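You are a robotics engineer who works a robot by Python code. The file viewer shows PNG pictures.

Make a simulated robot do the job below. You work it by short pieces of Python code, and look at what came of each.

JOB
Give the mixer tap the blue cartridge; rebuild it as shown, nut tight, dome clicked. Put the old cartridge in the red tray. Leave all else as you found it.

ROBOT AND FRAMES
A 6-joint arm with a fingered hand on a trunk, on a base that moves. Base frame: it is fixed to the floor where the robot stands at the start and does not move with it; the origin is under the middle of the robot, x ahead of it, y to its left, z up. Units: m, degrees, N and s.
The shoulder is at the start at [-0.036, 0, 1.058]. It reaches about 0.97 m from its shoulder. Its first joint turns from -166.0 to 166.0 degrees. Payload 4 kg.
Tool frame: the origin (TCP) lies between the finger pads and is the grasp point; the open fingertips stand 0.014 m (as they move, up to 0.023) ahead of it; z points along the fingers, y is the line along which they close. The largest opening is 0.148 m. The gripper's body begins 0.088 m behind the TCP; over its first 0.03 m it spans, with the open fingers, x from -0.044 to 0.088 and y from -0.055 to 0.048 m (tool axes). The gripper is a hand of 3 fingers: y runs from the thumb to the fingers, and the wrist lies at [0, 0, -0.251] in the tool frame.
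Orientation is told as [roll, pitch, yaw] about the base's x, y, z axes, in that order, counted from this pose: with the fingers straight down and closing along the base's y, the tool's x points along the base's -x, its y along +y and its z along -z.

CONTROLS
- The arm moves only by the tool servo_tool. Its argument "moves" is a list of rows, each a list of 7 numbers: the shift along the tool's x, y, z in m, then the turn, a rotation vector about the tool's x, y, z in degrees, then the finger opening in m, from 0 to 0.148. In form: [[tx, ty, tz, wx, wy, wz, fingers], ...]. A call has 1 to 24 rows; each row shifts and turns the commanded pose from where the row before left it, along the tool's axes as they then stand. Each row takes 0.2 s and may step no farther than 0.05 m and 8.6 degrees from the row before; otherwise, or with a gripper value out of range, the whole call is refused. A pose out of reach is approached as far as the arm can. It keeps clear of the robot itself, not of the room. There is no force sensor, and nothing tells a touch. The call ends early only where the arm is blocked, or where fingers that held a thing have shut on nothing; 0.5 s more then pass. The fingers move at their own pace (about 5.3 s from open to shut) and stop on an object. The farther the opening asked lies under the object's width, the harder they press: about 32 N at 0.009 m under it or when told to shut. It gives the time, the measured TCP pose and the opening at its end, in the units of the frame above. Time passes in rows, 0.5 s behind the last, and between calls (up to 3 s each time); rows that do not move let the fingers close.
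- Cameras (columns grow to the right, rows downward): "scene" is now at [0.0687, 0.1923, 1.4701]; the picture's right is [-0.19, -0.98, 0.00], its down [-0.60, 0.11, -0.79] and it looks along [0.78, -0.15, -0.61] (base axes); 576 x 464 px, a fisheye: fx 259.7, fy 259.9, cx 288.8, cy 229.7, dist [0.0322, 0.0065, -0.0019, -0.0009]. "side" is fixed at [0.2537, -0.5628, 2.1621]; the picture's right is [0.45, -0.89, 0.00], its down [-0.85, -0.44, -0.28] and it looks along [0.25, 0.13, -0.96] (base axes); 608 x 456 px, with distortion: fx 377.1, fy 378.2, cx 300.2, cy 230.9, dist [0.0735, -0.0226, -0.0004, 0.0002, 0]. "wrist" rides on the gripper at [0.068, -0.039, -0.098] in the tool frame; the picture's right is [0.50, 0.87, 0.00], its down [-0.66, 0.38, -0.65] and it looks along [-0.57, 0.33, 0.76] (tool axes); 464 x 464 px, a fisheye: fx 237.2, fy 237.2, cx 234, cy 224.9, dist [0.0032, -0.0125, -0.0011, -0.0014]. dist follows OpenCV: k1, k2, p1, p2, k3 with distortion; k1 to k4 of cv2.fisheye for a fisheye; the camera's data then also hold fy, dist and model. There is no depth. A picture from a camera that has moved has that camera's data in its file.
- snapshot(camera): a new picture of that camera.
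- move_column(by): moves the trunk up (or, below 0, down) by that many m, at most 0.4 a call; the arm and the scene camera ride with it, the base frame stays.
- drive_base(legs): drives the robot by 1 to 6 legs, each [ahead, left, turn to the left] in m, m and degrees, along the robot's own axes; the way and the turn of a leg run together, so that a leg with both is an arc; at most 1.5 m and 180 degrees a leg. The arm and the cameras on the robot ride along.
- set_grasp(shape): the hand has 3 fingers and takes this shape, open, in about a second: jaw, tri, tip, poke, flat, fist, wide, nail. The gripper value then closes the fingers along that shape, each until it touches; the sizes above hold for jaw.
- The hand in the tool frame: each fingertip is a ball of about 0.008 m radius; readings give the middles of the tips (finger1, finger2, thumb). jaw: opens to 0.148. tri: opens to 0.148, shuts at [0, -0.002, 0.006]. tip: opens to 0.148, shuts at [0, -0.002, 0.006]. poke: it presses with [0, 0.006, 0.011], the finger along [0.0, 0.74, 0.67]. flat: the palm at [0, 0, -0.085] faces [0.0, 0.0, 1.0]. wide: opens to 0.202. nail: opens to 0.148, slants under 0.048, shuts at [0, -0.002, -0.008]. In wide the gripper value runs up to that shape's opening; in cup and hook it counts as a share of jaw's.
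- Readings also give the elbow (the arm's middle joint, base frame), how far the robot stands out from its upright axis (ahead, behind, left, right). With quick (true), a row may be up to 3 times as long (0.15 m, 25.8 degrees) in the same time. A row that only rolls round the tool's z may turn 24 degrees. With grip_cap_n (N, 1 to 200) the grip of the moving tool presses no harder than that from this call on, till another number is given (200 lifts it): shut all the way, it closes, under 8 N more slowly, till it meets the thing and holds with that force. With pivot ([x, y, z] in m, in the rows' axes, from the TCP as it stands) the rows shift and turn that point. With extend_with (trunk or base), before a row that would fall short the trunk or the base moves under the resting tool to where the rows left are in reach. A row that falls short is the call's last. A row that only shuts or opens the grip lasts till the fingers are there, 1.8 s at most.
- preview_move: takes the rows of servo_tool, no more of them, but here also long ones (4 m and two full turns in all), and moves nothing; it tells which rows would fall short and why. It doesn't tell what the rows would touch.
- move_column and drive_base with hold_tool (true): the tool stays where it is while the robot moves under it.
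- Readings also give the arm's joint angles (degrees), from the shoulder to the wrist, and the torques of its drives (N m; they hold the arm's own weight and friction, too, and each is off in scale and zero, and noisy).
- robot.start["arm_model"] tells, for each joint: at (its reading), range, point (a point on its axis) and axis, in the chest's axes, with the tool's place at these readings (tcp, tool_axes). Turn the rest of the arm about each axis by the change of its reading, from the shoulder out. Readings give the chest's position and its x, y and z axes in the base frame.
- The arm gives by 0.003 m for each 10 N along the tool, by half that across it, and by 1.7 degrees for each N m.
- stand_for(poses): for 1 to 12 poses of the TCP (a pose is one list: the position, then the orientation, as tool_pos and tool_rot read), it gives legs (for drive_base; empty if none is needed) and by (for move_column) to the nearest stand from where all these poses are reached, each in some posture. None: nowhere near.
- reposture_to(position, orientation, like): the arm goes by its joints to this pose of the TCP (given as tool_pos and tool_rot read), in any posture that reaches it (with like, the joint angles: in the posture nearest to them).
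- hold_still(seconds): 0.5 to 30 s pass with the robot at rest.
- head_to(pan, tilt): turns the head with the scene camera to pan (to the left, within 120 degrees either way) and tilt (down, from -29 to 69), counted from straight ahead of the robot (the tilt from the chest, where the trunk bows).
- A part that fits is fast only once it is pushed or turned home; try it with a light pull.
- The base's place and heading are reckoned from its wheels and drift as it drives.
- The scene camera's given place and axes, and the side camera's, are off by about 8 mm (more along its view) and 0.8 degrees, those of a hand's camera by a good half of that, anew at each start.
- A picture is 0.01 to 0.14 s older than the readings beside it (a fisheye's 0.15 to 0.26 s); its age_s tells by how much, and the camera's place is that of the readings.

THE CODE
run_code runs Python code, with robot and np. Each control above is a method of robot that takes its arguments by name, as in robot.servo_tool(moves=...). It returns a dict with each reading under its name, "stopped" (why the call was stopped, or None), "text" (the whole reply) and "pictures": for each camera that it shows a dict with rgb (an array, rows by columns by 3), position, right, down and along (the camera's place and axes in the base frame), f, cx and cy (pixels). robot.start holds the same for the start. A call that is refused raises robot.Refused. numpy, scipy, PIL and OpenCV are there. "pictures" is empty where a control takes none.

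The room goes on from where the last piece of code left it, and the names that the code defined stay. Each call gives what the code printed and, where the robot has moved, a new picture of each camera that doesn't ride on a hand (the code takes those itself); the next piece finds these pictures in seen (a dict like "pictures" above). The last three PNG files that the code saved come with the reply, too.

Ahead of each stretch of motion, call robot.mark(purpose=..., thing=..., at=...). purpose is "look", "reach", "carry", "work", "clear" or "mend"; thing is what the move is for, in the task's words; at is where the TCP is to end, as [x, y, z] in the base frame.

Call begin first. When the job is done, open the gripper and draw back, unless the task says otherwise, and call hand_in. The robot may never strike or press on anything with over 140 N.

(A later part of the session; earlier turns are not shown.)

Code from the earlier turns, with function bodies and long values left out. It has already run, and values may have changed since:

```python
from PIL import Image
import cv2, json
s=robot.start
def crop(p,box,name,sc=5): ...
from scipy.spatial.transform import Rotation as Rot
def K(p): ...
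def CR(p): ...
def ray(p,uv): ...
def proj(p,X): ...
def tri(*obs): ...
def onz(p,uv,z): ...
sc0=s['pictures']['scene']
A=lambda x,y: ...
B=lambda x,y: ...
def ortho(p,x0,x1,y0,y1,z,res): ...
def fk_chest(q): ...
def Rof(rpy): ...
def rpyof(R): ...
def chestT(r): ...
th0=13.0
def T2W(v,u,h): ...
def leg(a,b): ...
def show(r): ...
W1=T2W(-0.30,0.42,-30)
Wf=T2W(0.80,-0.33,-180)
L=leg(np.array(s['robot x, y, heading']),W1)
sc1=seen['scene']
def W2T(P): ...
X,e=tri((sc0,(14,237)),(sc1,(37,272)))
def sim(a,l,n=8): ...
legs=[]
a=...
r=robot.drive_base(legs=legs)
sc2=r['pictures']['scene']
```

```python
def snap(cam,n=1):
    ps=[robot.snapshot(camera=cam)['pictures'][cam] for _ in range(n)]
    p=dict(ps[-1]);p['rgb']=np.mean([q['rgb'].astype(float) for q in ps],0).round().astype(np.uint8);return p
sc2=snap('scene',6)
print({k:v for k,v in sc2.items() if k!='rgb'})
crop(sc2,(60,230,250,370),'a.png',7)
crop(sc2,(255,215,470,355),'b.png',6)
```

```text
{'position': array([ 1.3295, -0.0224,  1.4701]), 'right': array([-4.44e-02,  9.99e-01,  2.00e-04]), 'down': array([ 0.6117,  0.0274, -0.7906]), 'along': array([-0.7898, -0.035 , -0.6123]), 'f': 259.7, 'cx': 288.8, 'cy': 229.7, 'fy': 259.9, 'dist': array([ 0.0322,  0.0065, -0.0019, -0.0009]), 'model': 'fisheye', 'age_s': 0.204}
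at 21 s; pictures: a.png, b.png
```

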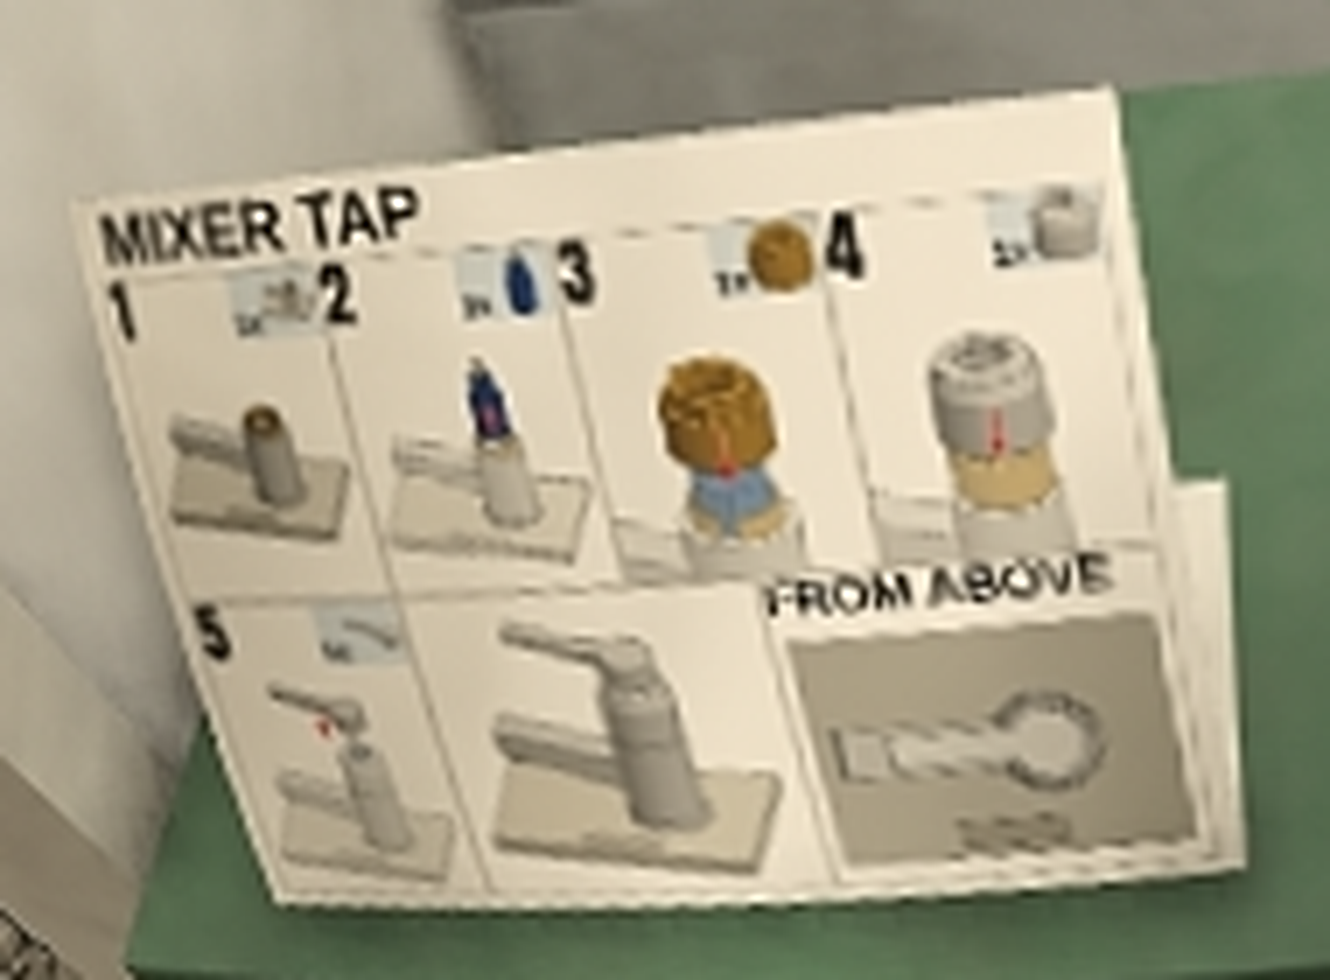

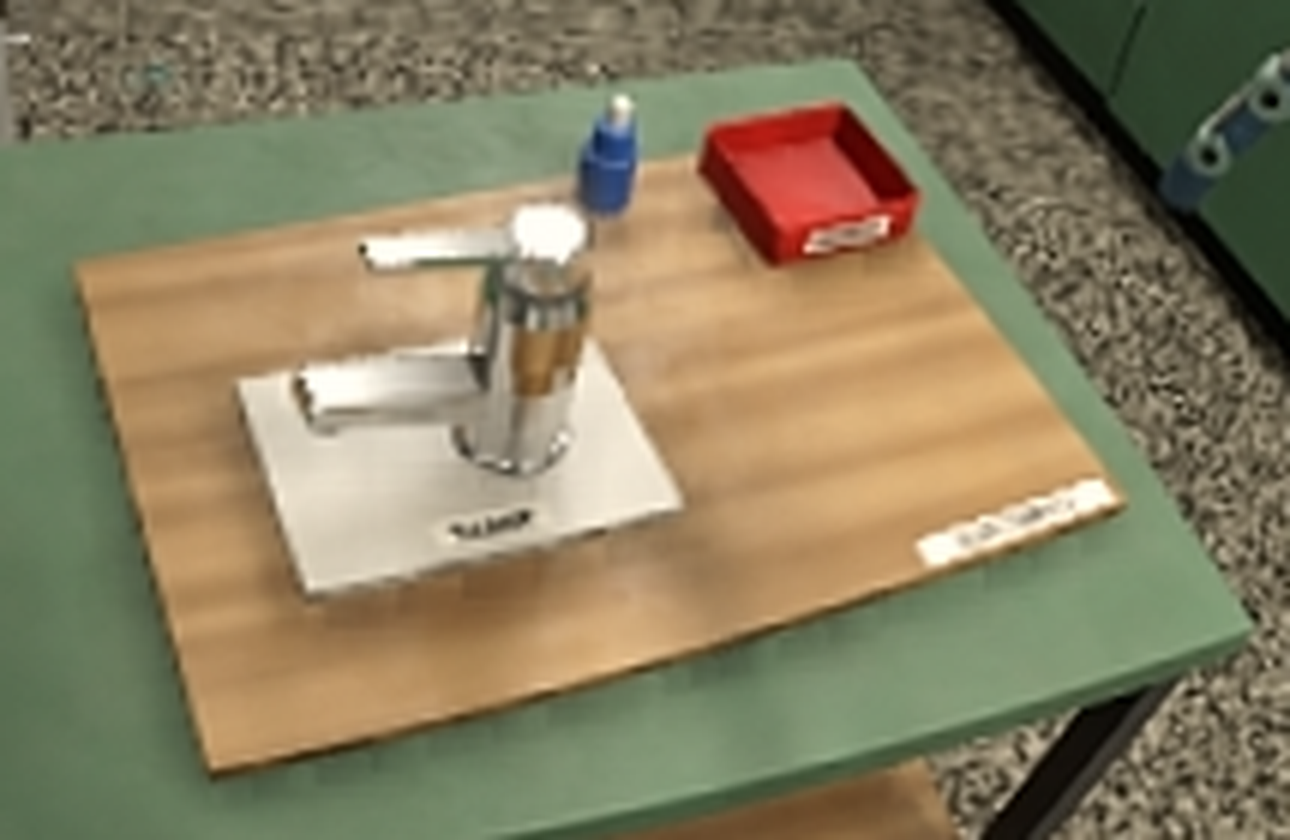

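```python
def view(p,X,half,n=900,up=(0,0,1)):
    # virtual pinhole looking at X ; half = half width in m at X
    X=np.array(X,float);a=X-p['position'];D=np.linalg.norm(a);a/=D
    rt=np.cross(a,up);rt/=np.linalg.norm(rt);dn=np.cross(a,rt)
    f=n/2*D/half;g=(np.arange(n)-(n-1)/2)/f
    U,V=np.meshgrid(g,g);P=p['position']+a+U.reshape(-1,1)*rt+V.reshape(-1,1)*dn
    uv=proj(p,P).reshape(n,n,2).astype(np.float32)
    im=cv2.remap(p['rgb'],uv[...,0],uv[...,1],cv2.INTER_LANCZOS4)
    return dict(rgb=im,position=np.array(p['position']),right=rt,down=dn,along=a,f=f,fy=f,cx=(n-1)/2,cy=(n-1)/2,dist=np.zeros(5),model='radial')
def save(im,name): Image.fromarray(im if isinstance(im,np.ndarray) else im['rgb']).save(name)
C=lambda x,y:(255+(x+.5)/6-.5,215+(y+.5)/6-.5)
zb=0.828
for n,uv,z in [('board far l',(75,264),zb),('board near l',(211,773),zb),('board near r',(1125,500),zb),('plate nl',(306,593),0.843),('plate nr',(683,504),.843),('plate fl',(235,383),.843),('table near r',(1250,628),0.815),('table far r',(850,60),0.815),('tap top',(549,228),0.9876),('cart top',(622,103),0.905),('lever tip',(362,250),0.995)]:
    print(n,onz(sc2,C(*uv),z))
D=lambda x,y:(60+(x+.5)/7-.5,230+(y+.5)/7-.5)
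pts=[D(70,200),D(1113,88),D(1213,858),D(276,900)]
v=view(sc2,sc2['position']+0.7*ray(sc2,(158,302)),0.32,1600)
src=proj(v,[sc2['position']+ray(sc2,q) for q in pts]).astype(np.float32)
H=cv2.getPerspectiveTransform(src,np.float32([[0,0],[1400,0],[1400,990],[0,990]]))
save(cv2.warpPerspective(v['rgb'],H,(1400,990)),'a.png')
save(view(sc2,onz(sc2,C(500,330),0.92),0.13),'b.png')
wr2=snap('wrist',4);crop(wr2,(0,0,464,464),'c.png',2)
```

```text
board far l [ 0.6718 -0.1287  0.828 ]
board near l [ 0.9979 -0.0345  0.828 ]
board near r [0.8491 0.4677 0.828 ]
plate nl [0.9076 0.0069 0.843 ]
plate nr [0.8524 0.1997 0.843 ]
plate fl [ 0.7743 -0.0311  0.843 ]
table near r [0.9325 0.5251 0.815 ]
table far r [0.4258 0.4178 0.815 ]
tap top [0.8033 0.113  0.9876]
cart top [0.6014 0.1953 0.905 ]
lever tip [0.8285 0.0248 0.995 ]
at 21 s; pictures: a.png, b.png, c.png
```

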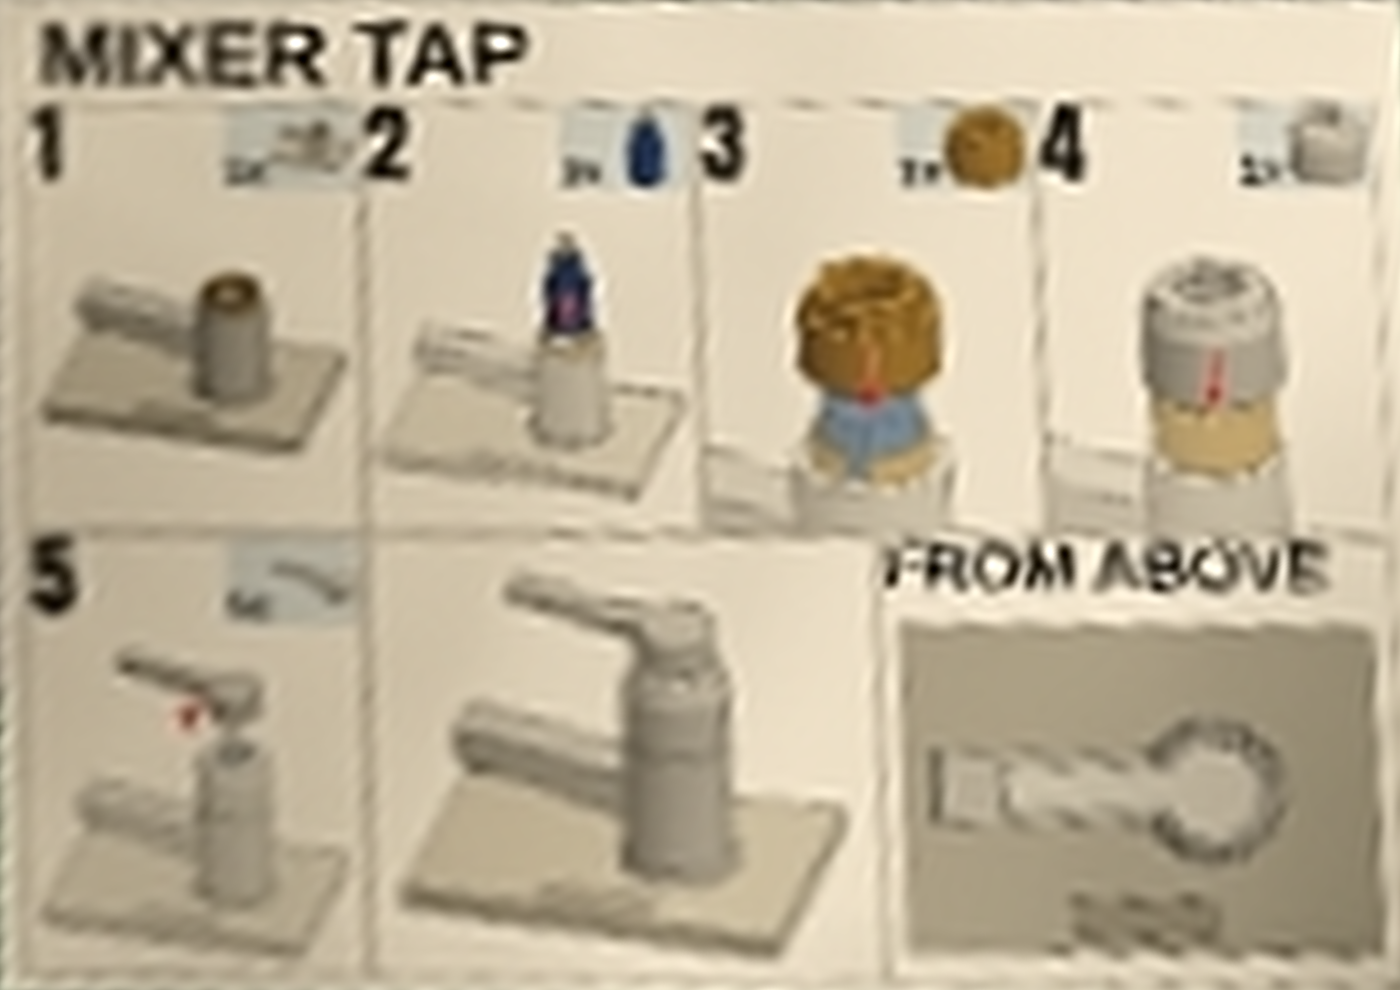

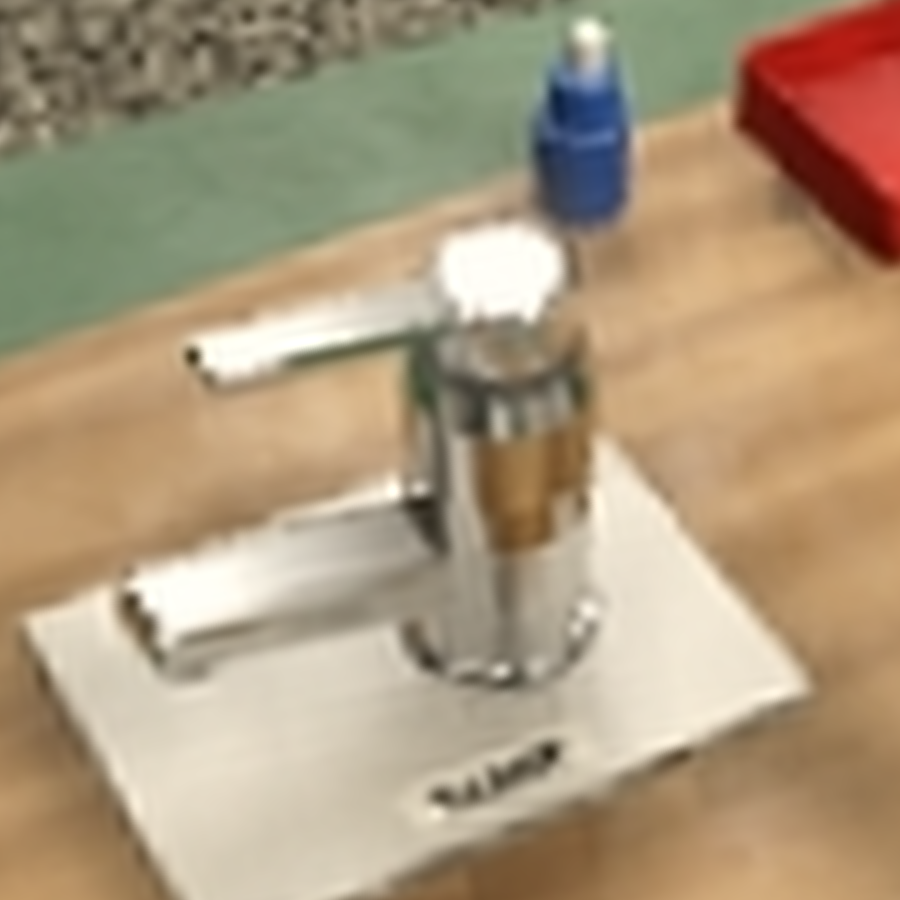

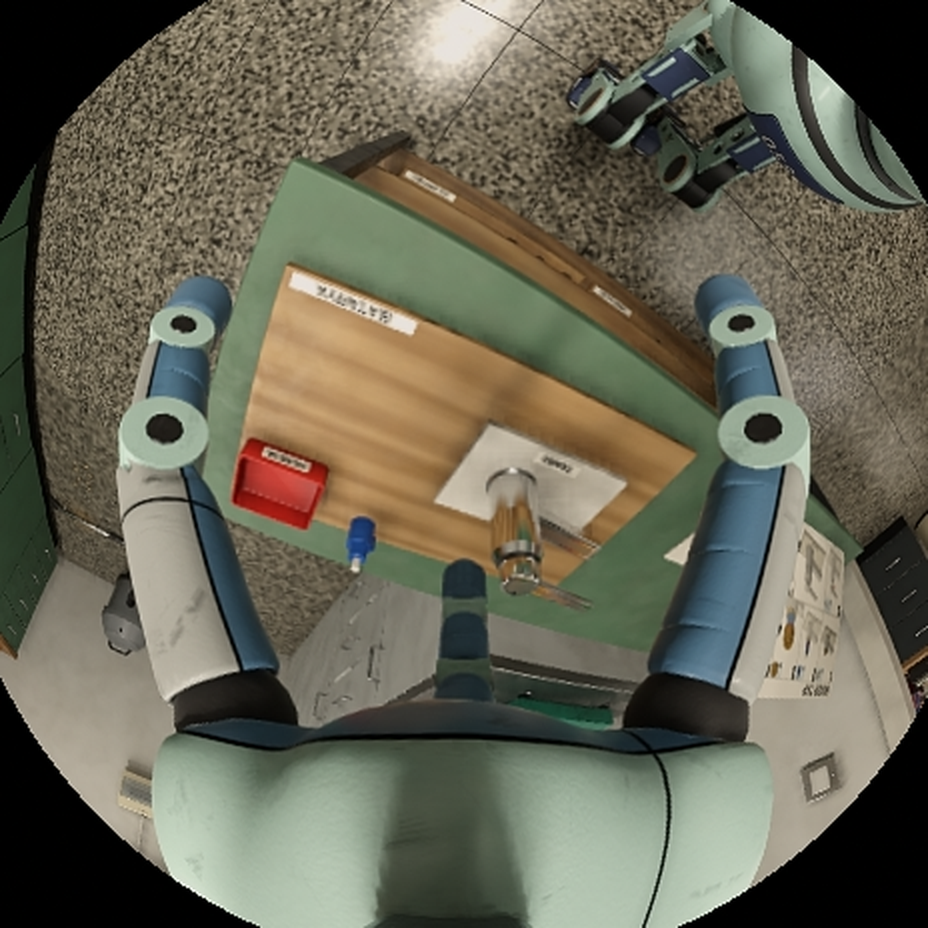

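```python
robot.mark(purpose='reach',thing='mixer tap',at=[0.875,0.43,1.14])
r=robot.drive_base(legs=[[0.115,-0.08,0]]);print(r['text'])
sc3=snap('scene',6);wr3=snap('wrist',6);sd3=snap('side',6);r3=robot.snapshot(camera='wrist');print(r3['text'])
crop(wr3,(0,0,464,464),'c.png',2)
```

```text
time_s: 23.1
tool_pos: [0.8699, 0.4273, 1.1399]
tool_rot: [0.0, 0.1, -166.7]
opening: 0.1481
shape: jaw
fingertips: [[0.0714, 0.0411, 0.0056], [-0.0706, 0.0411, 0.0064], [0.0002, -0.0825, 0.0061]]
joint angles: [44.8, -0.3, 0.0, 94.8, 7.2, 78.5, -135.8]
joint torques: [0.98, -11.32, 0.46, -7.09, -0.11, 0.18, 0.03]
elbow: [1.1645, 0.2471, 1.4223]
trunk travel left (down, up): [-0.21, 0.106]
robot x, y, heading: [1.2245, 0.2323, -166.7]
stands out: [0.382, 0.306, 0.349, 0.361]
chest position: [1.2869, 0.2478, 1.0641]
chest axes: [[-0.9583, -0.2254, -0.1754], [0.2289, -0.9735, 0.0003], [-0.1708, -0.0399, 0.9845]]
head pan, tilt: [-10.8, 37.8]
taken
at 23 s; pictures: scene, side, c.png
```

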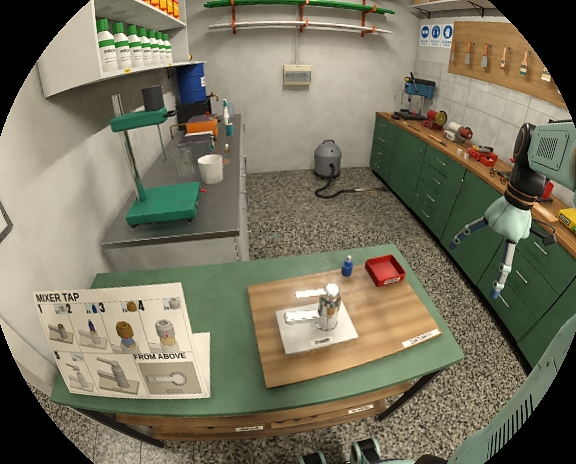

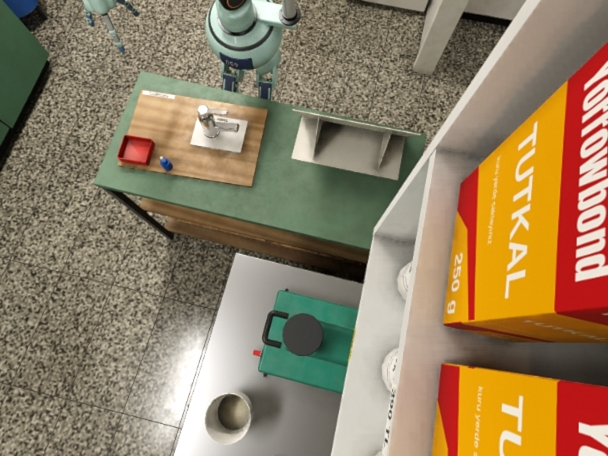

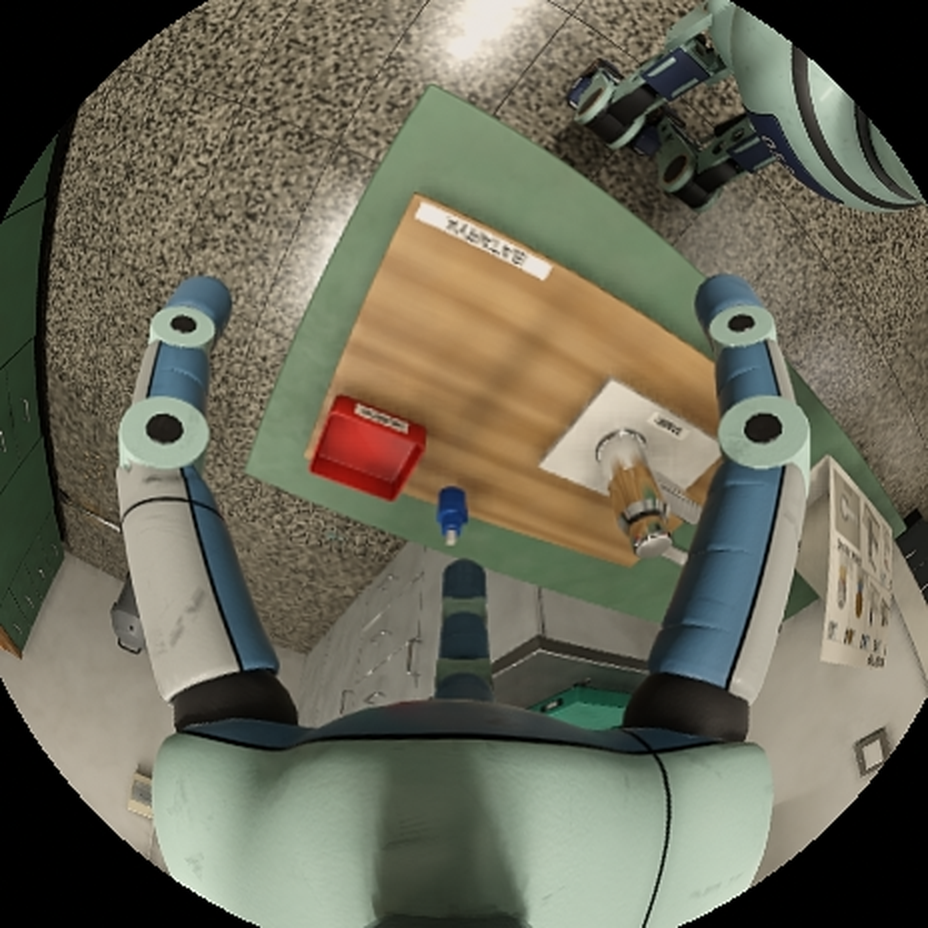

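```python
print(r3.keys())
v1=view(sc3,[0.8,0.11,0.91],0.16,800);v2=view(wr3,[0.8,0.11,0.91],0.16,800)
save(np.hstack([v1['rgb'],v2['rgb']]),'a.png')
v3=view(sc3,[0.59,0.26,0.85],0.15,800);v4=view(wr3,[0.59,0.26,0.85],0.15,800)
save(np.hstack([v3['rgb'],v4['rgb']]),'b.png')
v=view(sc3,sc3['position']+0.7*ray(sc3,(122,342)),0.27,1400);save(v,'c.png')
```

```text
dict_keys(['stopped', 'text', 'taken', 'pictures'])
at 23 s; pictures: a.png, b.png, c.png
```

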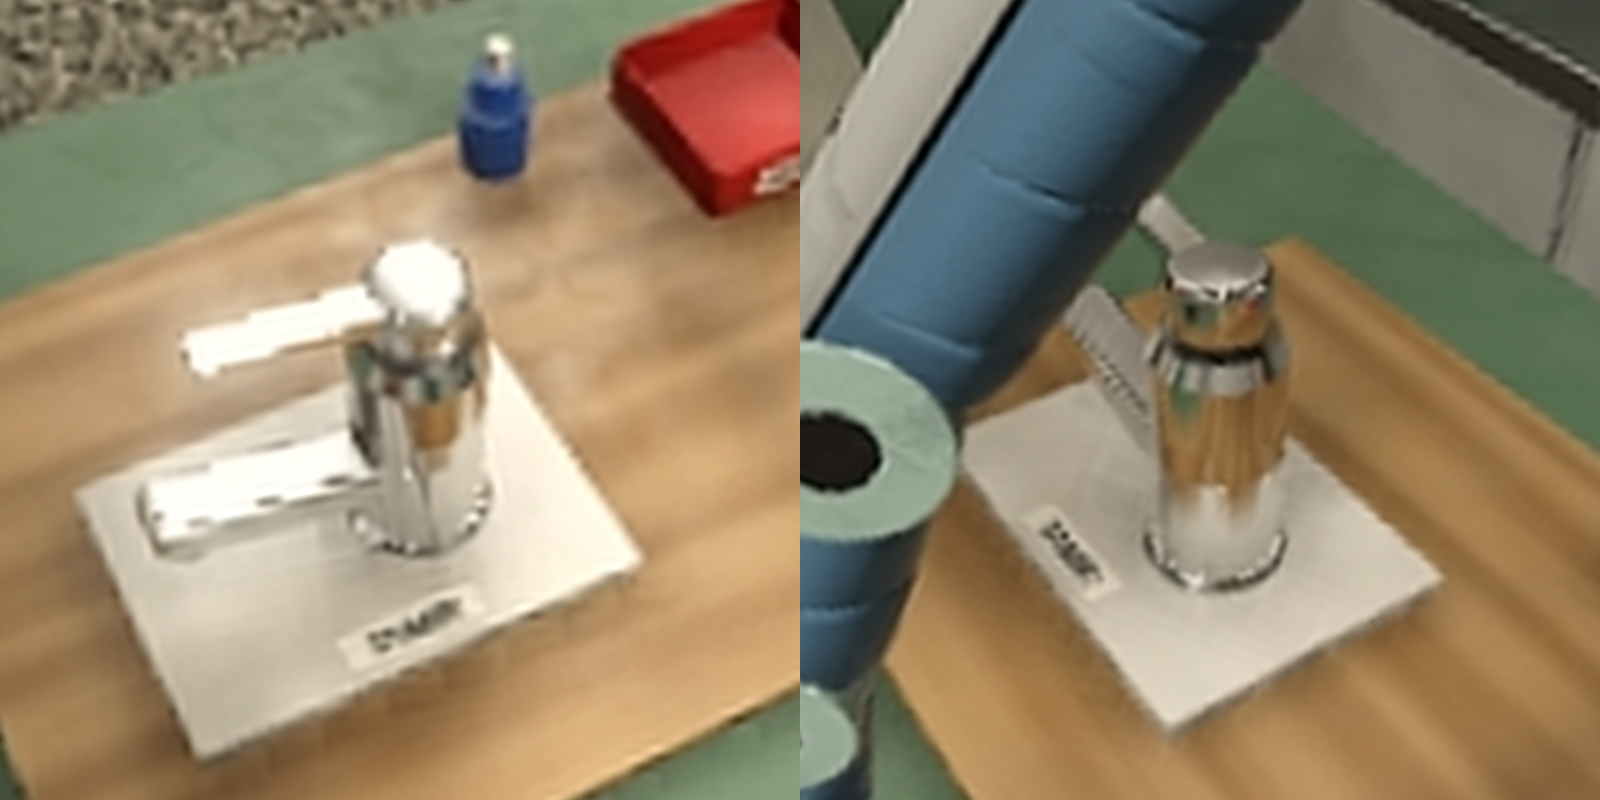

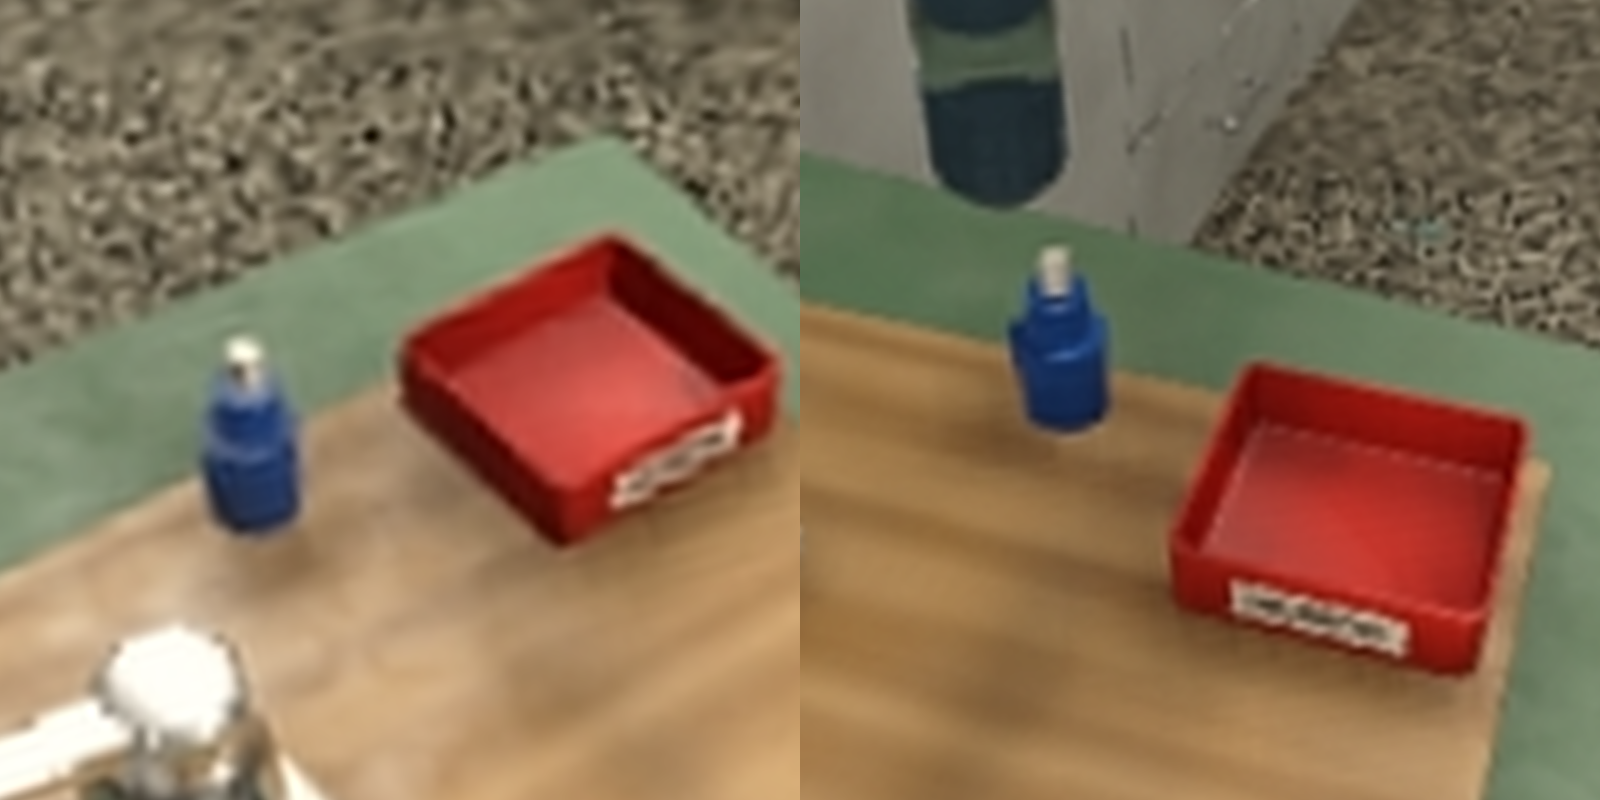

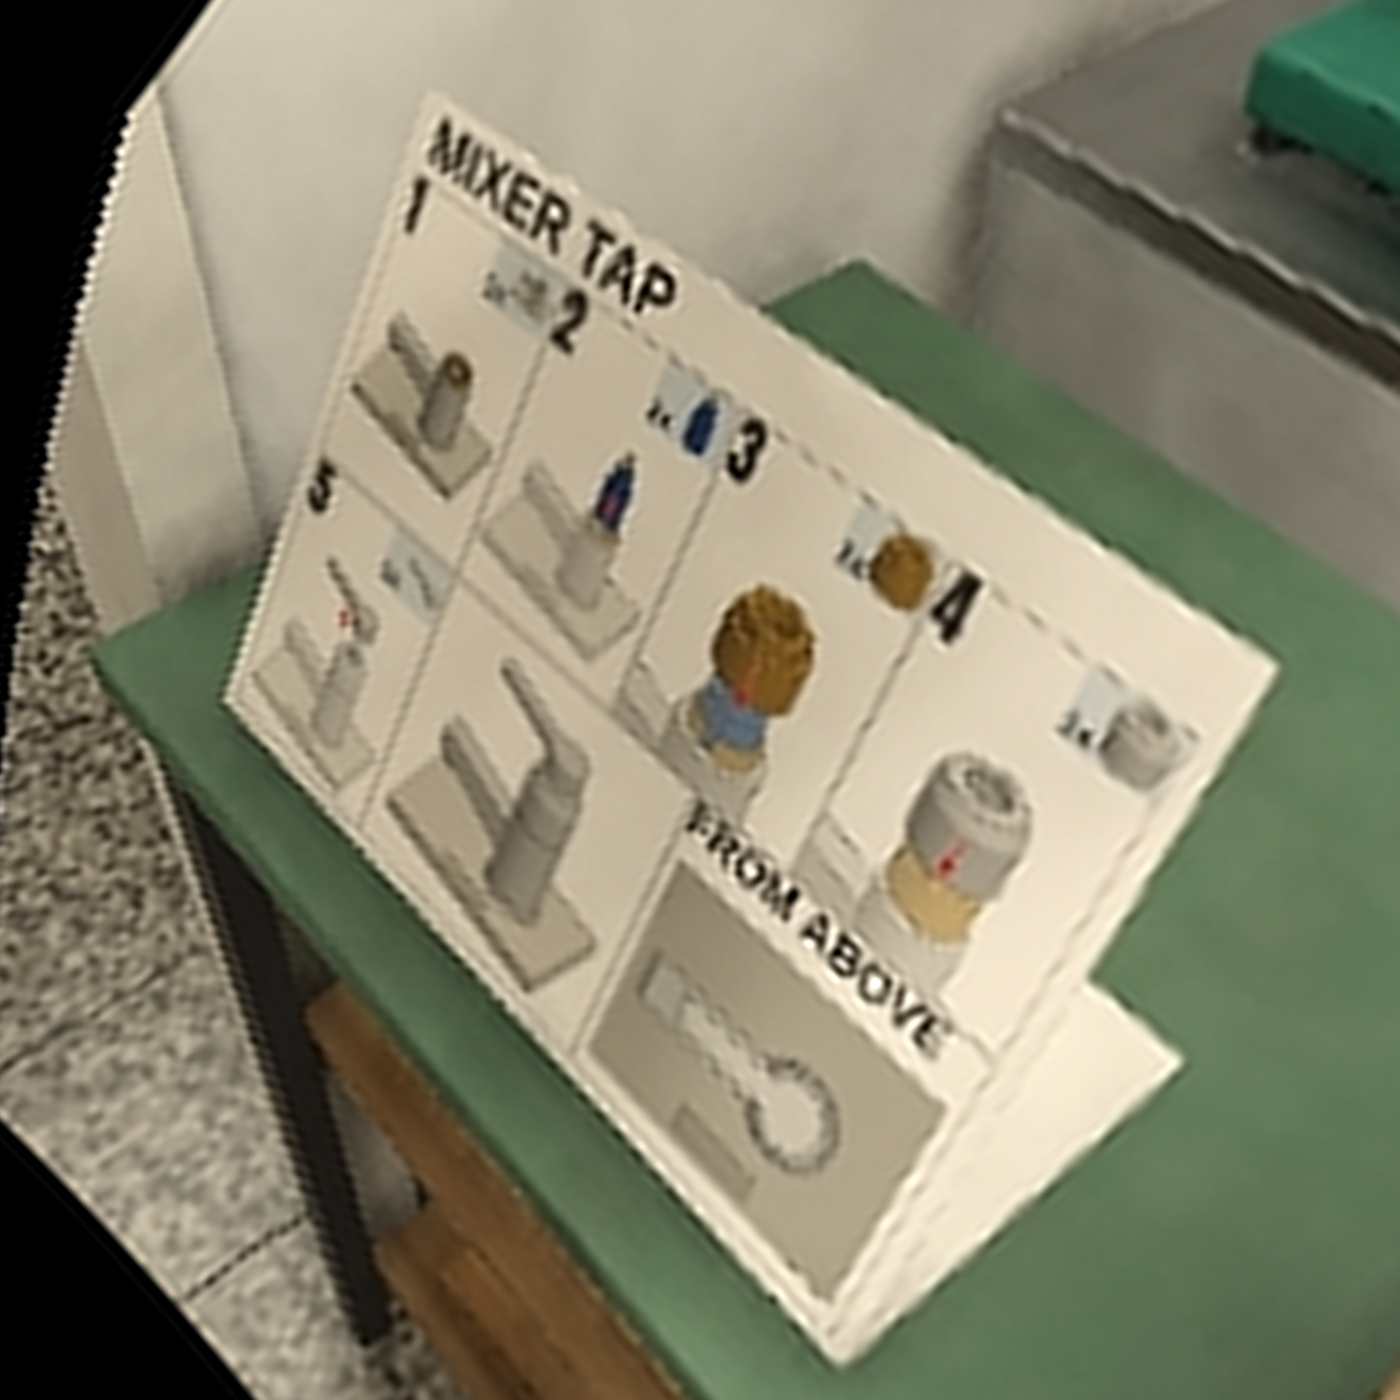

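```python
for n,a,b in [('hub top',(418,276),(1219-800,266)),('plate nr',(641,560),(1171-800,727)),('plate fr',(490,338),(1443-800,578)),('base',(420,503),(1214-800,545)),('label',(413,628),(1073-800,555))]:
    print(n,tri((v1,a),(v2,b)))
for n,a,b in [('cart top',(243,348),(1055-800,252)),('tray nl',(562,492),(1170-800,540)),('tray nr',(780,360),(1484-800,615)),('tray fr',(612,232),(1530-800,418)),('tray fl',(396,348),(1252-800,363))]:
    print(n,tri((v3,a),(v4,b)))
print('board',tri((sc3,(441,334)),(wr3,(415/2,194/2))))
for uv in [(198,757),(641,560),(74,494)]: print(onz(v1,uv,0.84))
tp=np.array(r['tool_pos']);Rt=Rof(r['tool_rot'])
im=cv2.resize(wr3['rgb'],None,fx=3,fy=3,interpolation=cv2.INTER_CUBIC)
for t in r['fingertips']:
    X=tp+Rt@np.array(t);d=X-wr3['position'];D_=np.linalg.norm(d);d/=D_
    e1=np.cross(d,[0,0,1]);e1/=np.linalg.norm(e1);e2=np.cross(d,e1)
    c=proj(wr3,[X+0.008*(np.cos(a)*e1+np.sin(a)*e2) for a in np.linspace(0,6.28,30)])
    cv2.polylines(im,[np.int32(c*3+1)],True,(255,0,0),1)
save(im[300:1100,150:1300],'a.png')
```

```text
hub top (array([0.795 , 0.1181, 0.9783]), array([0.0004, 0.0004]))
plate nr (array([0.8455, 0.2045, 0.834 ]), array([0.0029, 0.0029]))
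plate fr (array([0.7142, 0.1691, 0.8328]), array([0.0034, 0.0034]))
base (array([0.798 , 0.1186, 0.8317]), array([0.0024, 0.0024]))
label (array([0.8573, 0.1033, 0.8304]), array([0.0023, 0.0023]))
cart top (array([0.5942, 0.1996, 0.8978]), array([0.001, 0.001]))
tray nl (array([0.6609, 0.2945, 0.8581]), array([0.0016, 0.0016]))
tray nr (array([0.6327, 0.396 , 0.8625]), array([0.0003, 0.0003]))
tray fr (array([0.5388, 0.37  , 0.8588]), array([0.0007, 0.0007]))
tray fl (array([0.5655, 0.2677, 0.8533]), array([0.0004, 0.0004]))
board (array([0.8488, 0.4677, 0.8243]), array([0.0049, 0.0049]))
[0.9043 0.0089 0.84  ]
[0.852  0.2035 0.84  ]
[ 0.7722 -0.0281  0.84  ]
at 23 s; pictures: a.png
```

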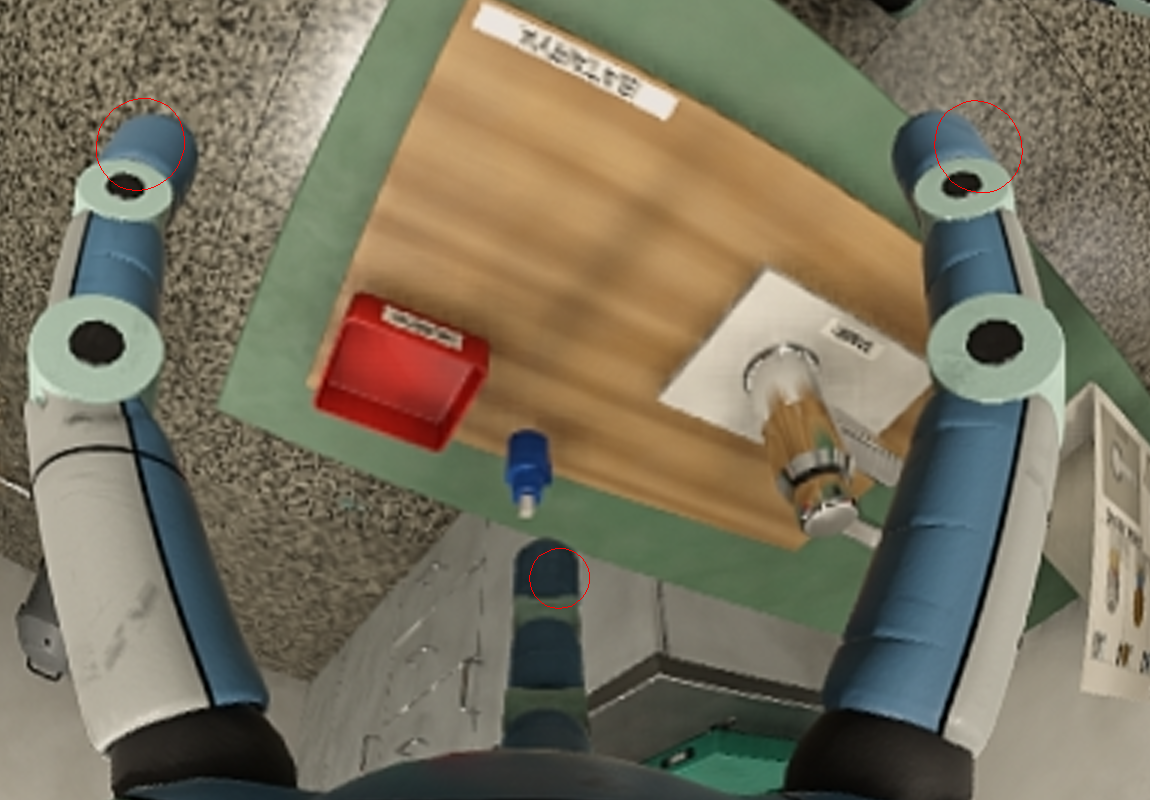

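```python
from scipy.spatial.transform import Slerp
cmd={'p':np.array(r['tool_pos'],float),'R':Rof(r['tool_rot']),'g':0.148}
LOG=[];VIEWS={}
last=r
def rows_from(poses,gs,p0=None,Rp=None):
    p0=cmd['p'] if p0 is None else p0;Rp=cmd['R'] if Rp is None else Rp;rows=[]
    for (p,R),g in zip(poses,gs):
        rows.append([float(x) for x in list(Rp.T@(p-p0))+list(Rot.from_matrix(Rp.T@R).as_rotvec(degrees=True))+[g]]);p0,Rp=p,R
    return rows
def send(poses,gs,quiet=False,**kw):
    global last
    for i in range(0,len(poses),24):
        ps,g=poses[i:i+24],gs[i:i+24]
        rows=rows_from(ps,g)
        rows=[[0. if abs(x)<1e-7 else x for x in row] for row in rows]
        r=robot.servo_tool(moves=rows,**kw);last=r
        cmd['p'],cmd['R'],cmd['g']=np.array(ps[-1][0]),ps[-1][1],g[-1]
        LOG.append((dict(cmd),{k:v for k,v in r.items() if k!='pictures'}))
        if r['stopped']: print('STOPPED',r['text']);return r
    if not quiet: rep(r)
    return r
KNOWN=set(s.keys())
def rep(r):
    print('t',r['time_s'],'pos',r['tool_pos'],'rot',r['tool_rot'],'open',r['opening'])
    print('  meas-cmd mm',((r['tool_pos']-cmd['p'])*1000).round(1),'deg',Rot.from_matrix(Rof(r['tool_rot'])@cmd['R'].T).as_rotvec(degrees=True).round(2))
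    print('  q',r['joint angles'],'tau',r['joint torques']);print('  tips',r['fingertips'],'chest',r['chest position'],r['robot x, y, heading'])
    for k in r:
        if k not in KNOWN: print('  *',k,r[k])
def path(pts,R1=None,vmax=0.035,wmax=7.5,rad=0.03,ease=True,rspan=(0,1),nmin=1):
    P=[cmd['p']]+[np.array(p,float) for p in pts];Q=[P[0]]
    for i in range(1,len(P)-1):
        a,b,c=P[i-1],P[i],P[i+1];la,lc=np.linalg.norm(a-b),np.linalg.norm(c-b)
        ra=min(rad,la*(0.5 if i>1 else 0.9));rc=min(rad,lc*(0.5 if i<len(P)-2 else 0.9))
        A_,C_=b+(a-b)/la*ra,b+(c-b)/lc*rc
        Q+=[(1-t)**2*A_+2*t*(1-t)*b+t*t*C_ for t in np.linspace(0,1,12)]
    Q=np.array(Q+[P[-1]]);S=np.r_[0,np.cumsum(np.linalg.norm(np.diff(Q,axis=0),axis=1))]
    R1=cmd['R'] if R1 is None else R1
    if np.ndim(R1)==0: rv=np.array([0,0,float(R1)])   # turn about base z, degrees
    else: rv=Rot.from_matrix(R1@cmd['R'].T).as_rotvec(degrees=True)
    n=nmin
    while True:
        w=np.ones(n)
        if ease and n>=4: w[0]=w[-1]=0.5
        if ease and n>=7: w[0]=w[-1]=0.35;w[1]=w[-2]=0.75
        f=np.cumsum(w)/w.sum();fr=np.clip((f-rspan[0])/(rspan[1]-rspan[0]),0,1)
        if np.diff(np.r_[0,f]).max()*S[-1]<=vmax and np.diff(np.r_[0,fr]).max()*np.linalg.norm(rv)<=wmax: break
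        n+=1
    return [(np.array([np.interp(x*S[-1],S,Q[:,k]) for k in range(3)]),Rot.from_rotvec(rv*y,degrees=True).as_matrix()@cmd['R']) for x,y in zip(f,fr)]
def go(pts,R1=None,g=None,cap=None,**kw):
    ps=path(pts,R1,**kw);g=cmd['g'] if g is None else g
    return send(ps,[g]*len(ps),**({'grip_cap_n':cap} if cap else {}))
def look(name,n=4):
    p=snap('wrist',n);p['r']={k:v for k,v in last.items() if k!='pictures'};p['cmd']=dict(cmd);VIEWS[name]=p;return p
wr3['r']=r;wr3['cmd']=dict(cmd);VIEWS['w3']=wr3
robot.mark(purpose='reach',thing='lever of the mixer tap',at=[0.797,0.118,0.975])
r=go([[0.822,0.23,1.085]],Rof([0,0,-165]),g=0.11)
print(r['pictures'].keys())
p=look('a1');crop(p,(0,0,464,464),'a.png',3)
```

```text
t 25.0 pos [0.8222, 0.2307, 1.0869] rot [0.1, -0.1, -165.3] open 0.1095
  meas-cmd mm [0.2 0.7 1.9] deg [-0.12  0.07 -0.3 ]
  q [13.5, -0.6, 0.0, 101.1, 2.6, 69.5, -105.6] tau [1.0, -12.28, 0.29, -6.75, -0.06, 0.02, 0.02]
  tips [[0.0536, 0.0314, 0.0058], [-0.0544, 0.0316, 0.0059], [0.0001, -0.0636, 0.0071]] chest [1.287, 0.2478, 1.064] [1.224, 0.2325, -166.7]
  * joints allow a turn about the tool's z of [270.0, -60.0]
dict_keys([])
at 25 s; pictures: scene, side, a.png
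```

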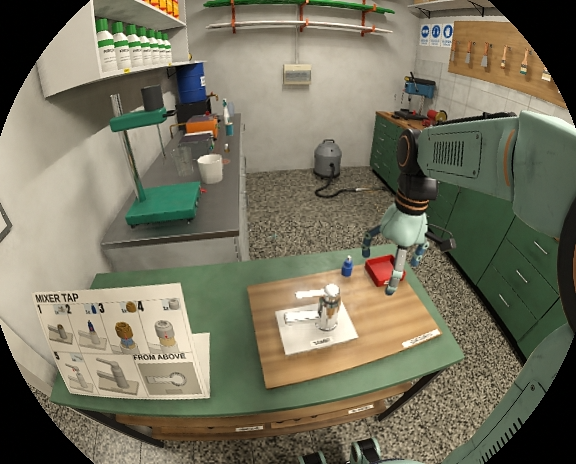

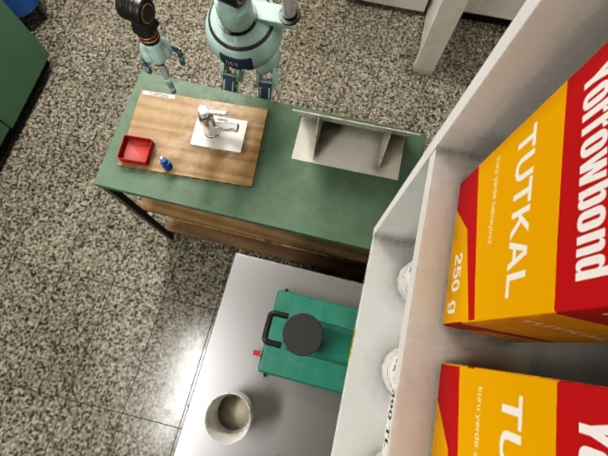

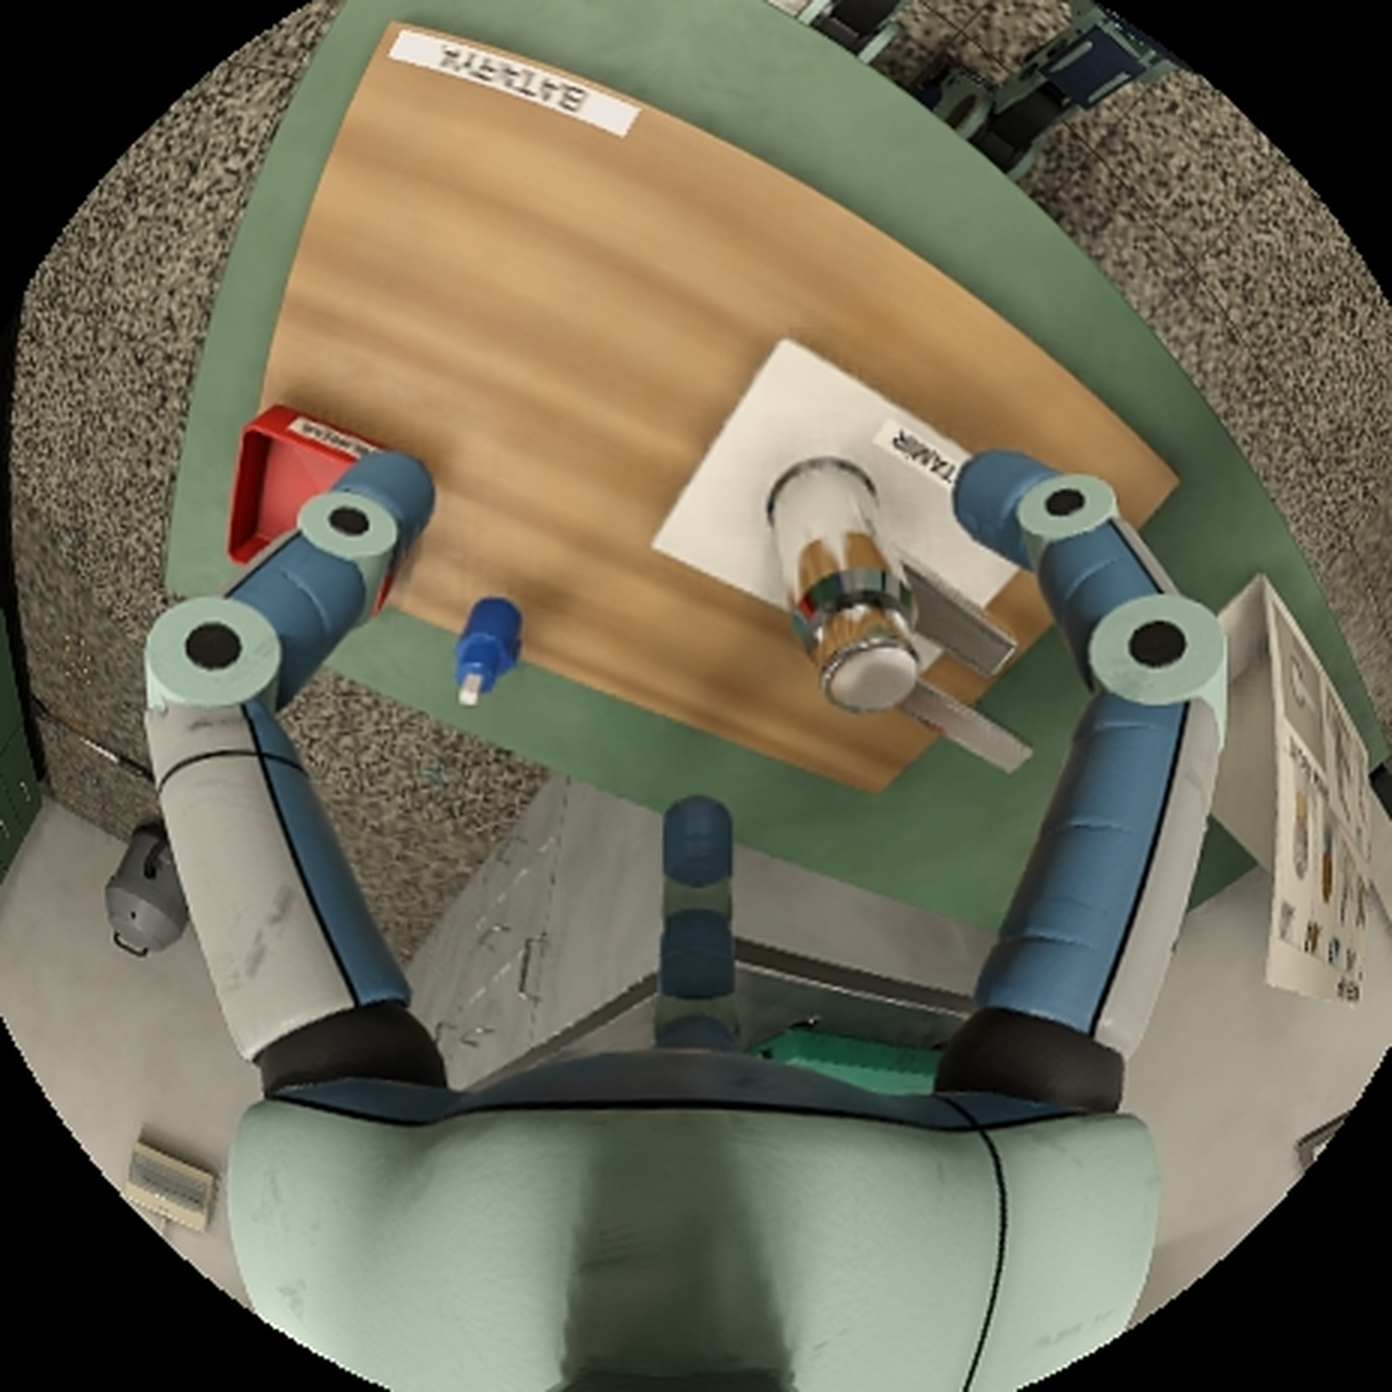

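```python
r=go([[0.799,0.128,1.05],[0.797,0.118,1.02]],Rof([0,0,-165]),g=0.07,vmax=0.03)
p=look('a2');crop(p,(0,0,464,464),'a.png',3)
for n in ('w3','a1','a2'):
    q=VIEWS[n];Rt=Rof(q['r']['tool_rot']);print(Rt.T@(q['position']-q['r']['tool_pos']),(Rt.T@CR(q)).T.round(4))
```

```text
t 26.7 pos [0.7967, 0.1191, 1.0201] rot [-0.2, -0.1, -164.9] open 0.0696
  meas-cmd mm [-0.3  1.1  0.1] deg [0.17 0.15 0.1 ]
  q [-1.9, 8.5, 0.0, 99.7, -0.5, 61.7, -89.8] tau [0.58, -15.46, 0.68, -6.26, -0.03, 0.03, -0.07]
  tips [[0.0364, 0.021, 0.0064], [-0.0371, 0.0209, 0.0056], [0.0003, -0.0434, 0.0069]] chest [1.2869, 0.2478, 1.064] [1.224, 0.2325, -166.7]
  * joints allow a turn about the tool's z of [260.0, -80.0]
[ 0.06727411 -0.04044742 -0.09698273] [[ 0.499   0.8665 -0.001 ]
 [-0.656   0.3769 -0.6538]
 [-0.5662  0.327   0.7566]]
[ 0.06803041 -0.0391099  -0.09718729] [[ 0.5     0.866   0.0012]
 [-0.6549  0.3789 -0.6539]
 [-0.5667  0.3263  0.7566]]
[ 0.0677068  -0.03847612 -0.09788461] [[ 0.5001  0.866  -0.0039]
 [-0.6571  0.3764 -0.6532]
 [-0.5641  0.3292  0.7572]]
at 27 s; pictures: scene, side, a.png
```

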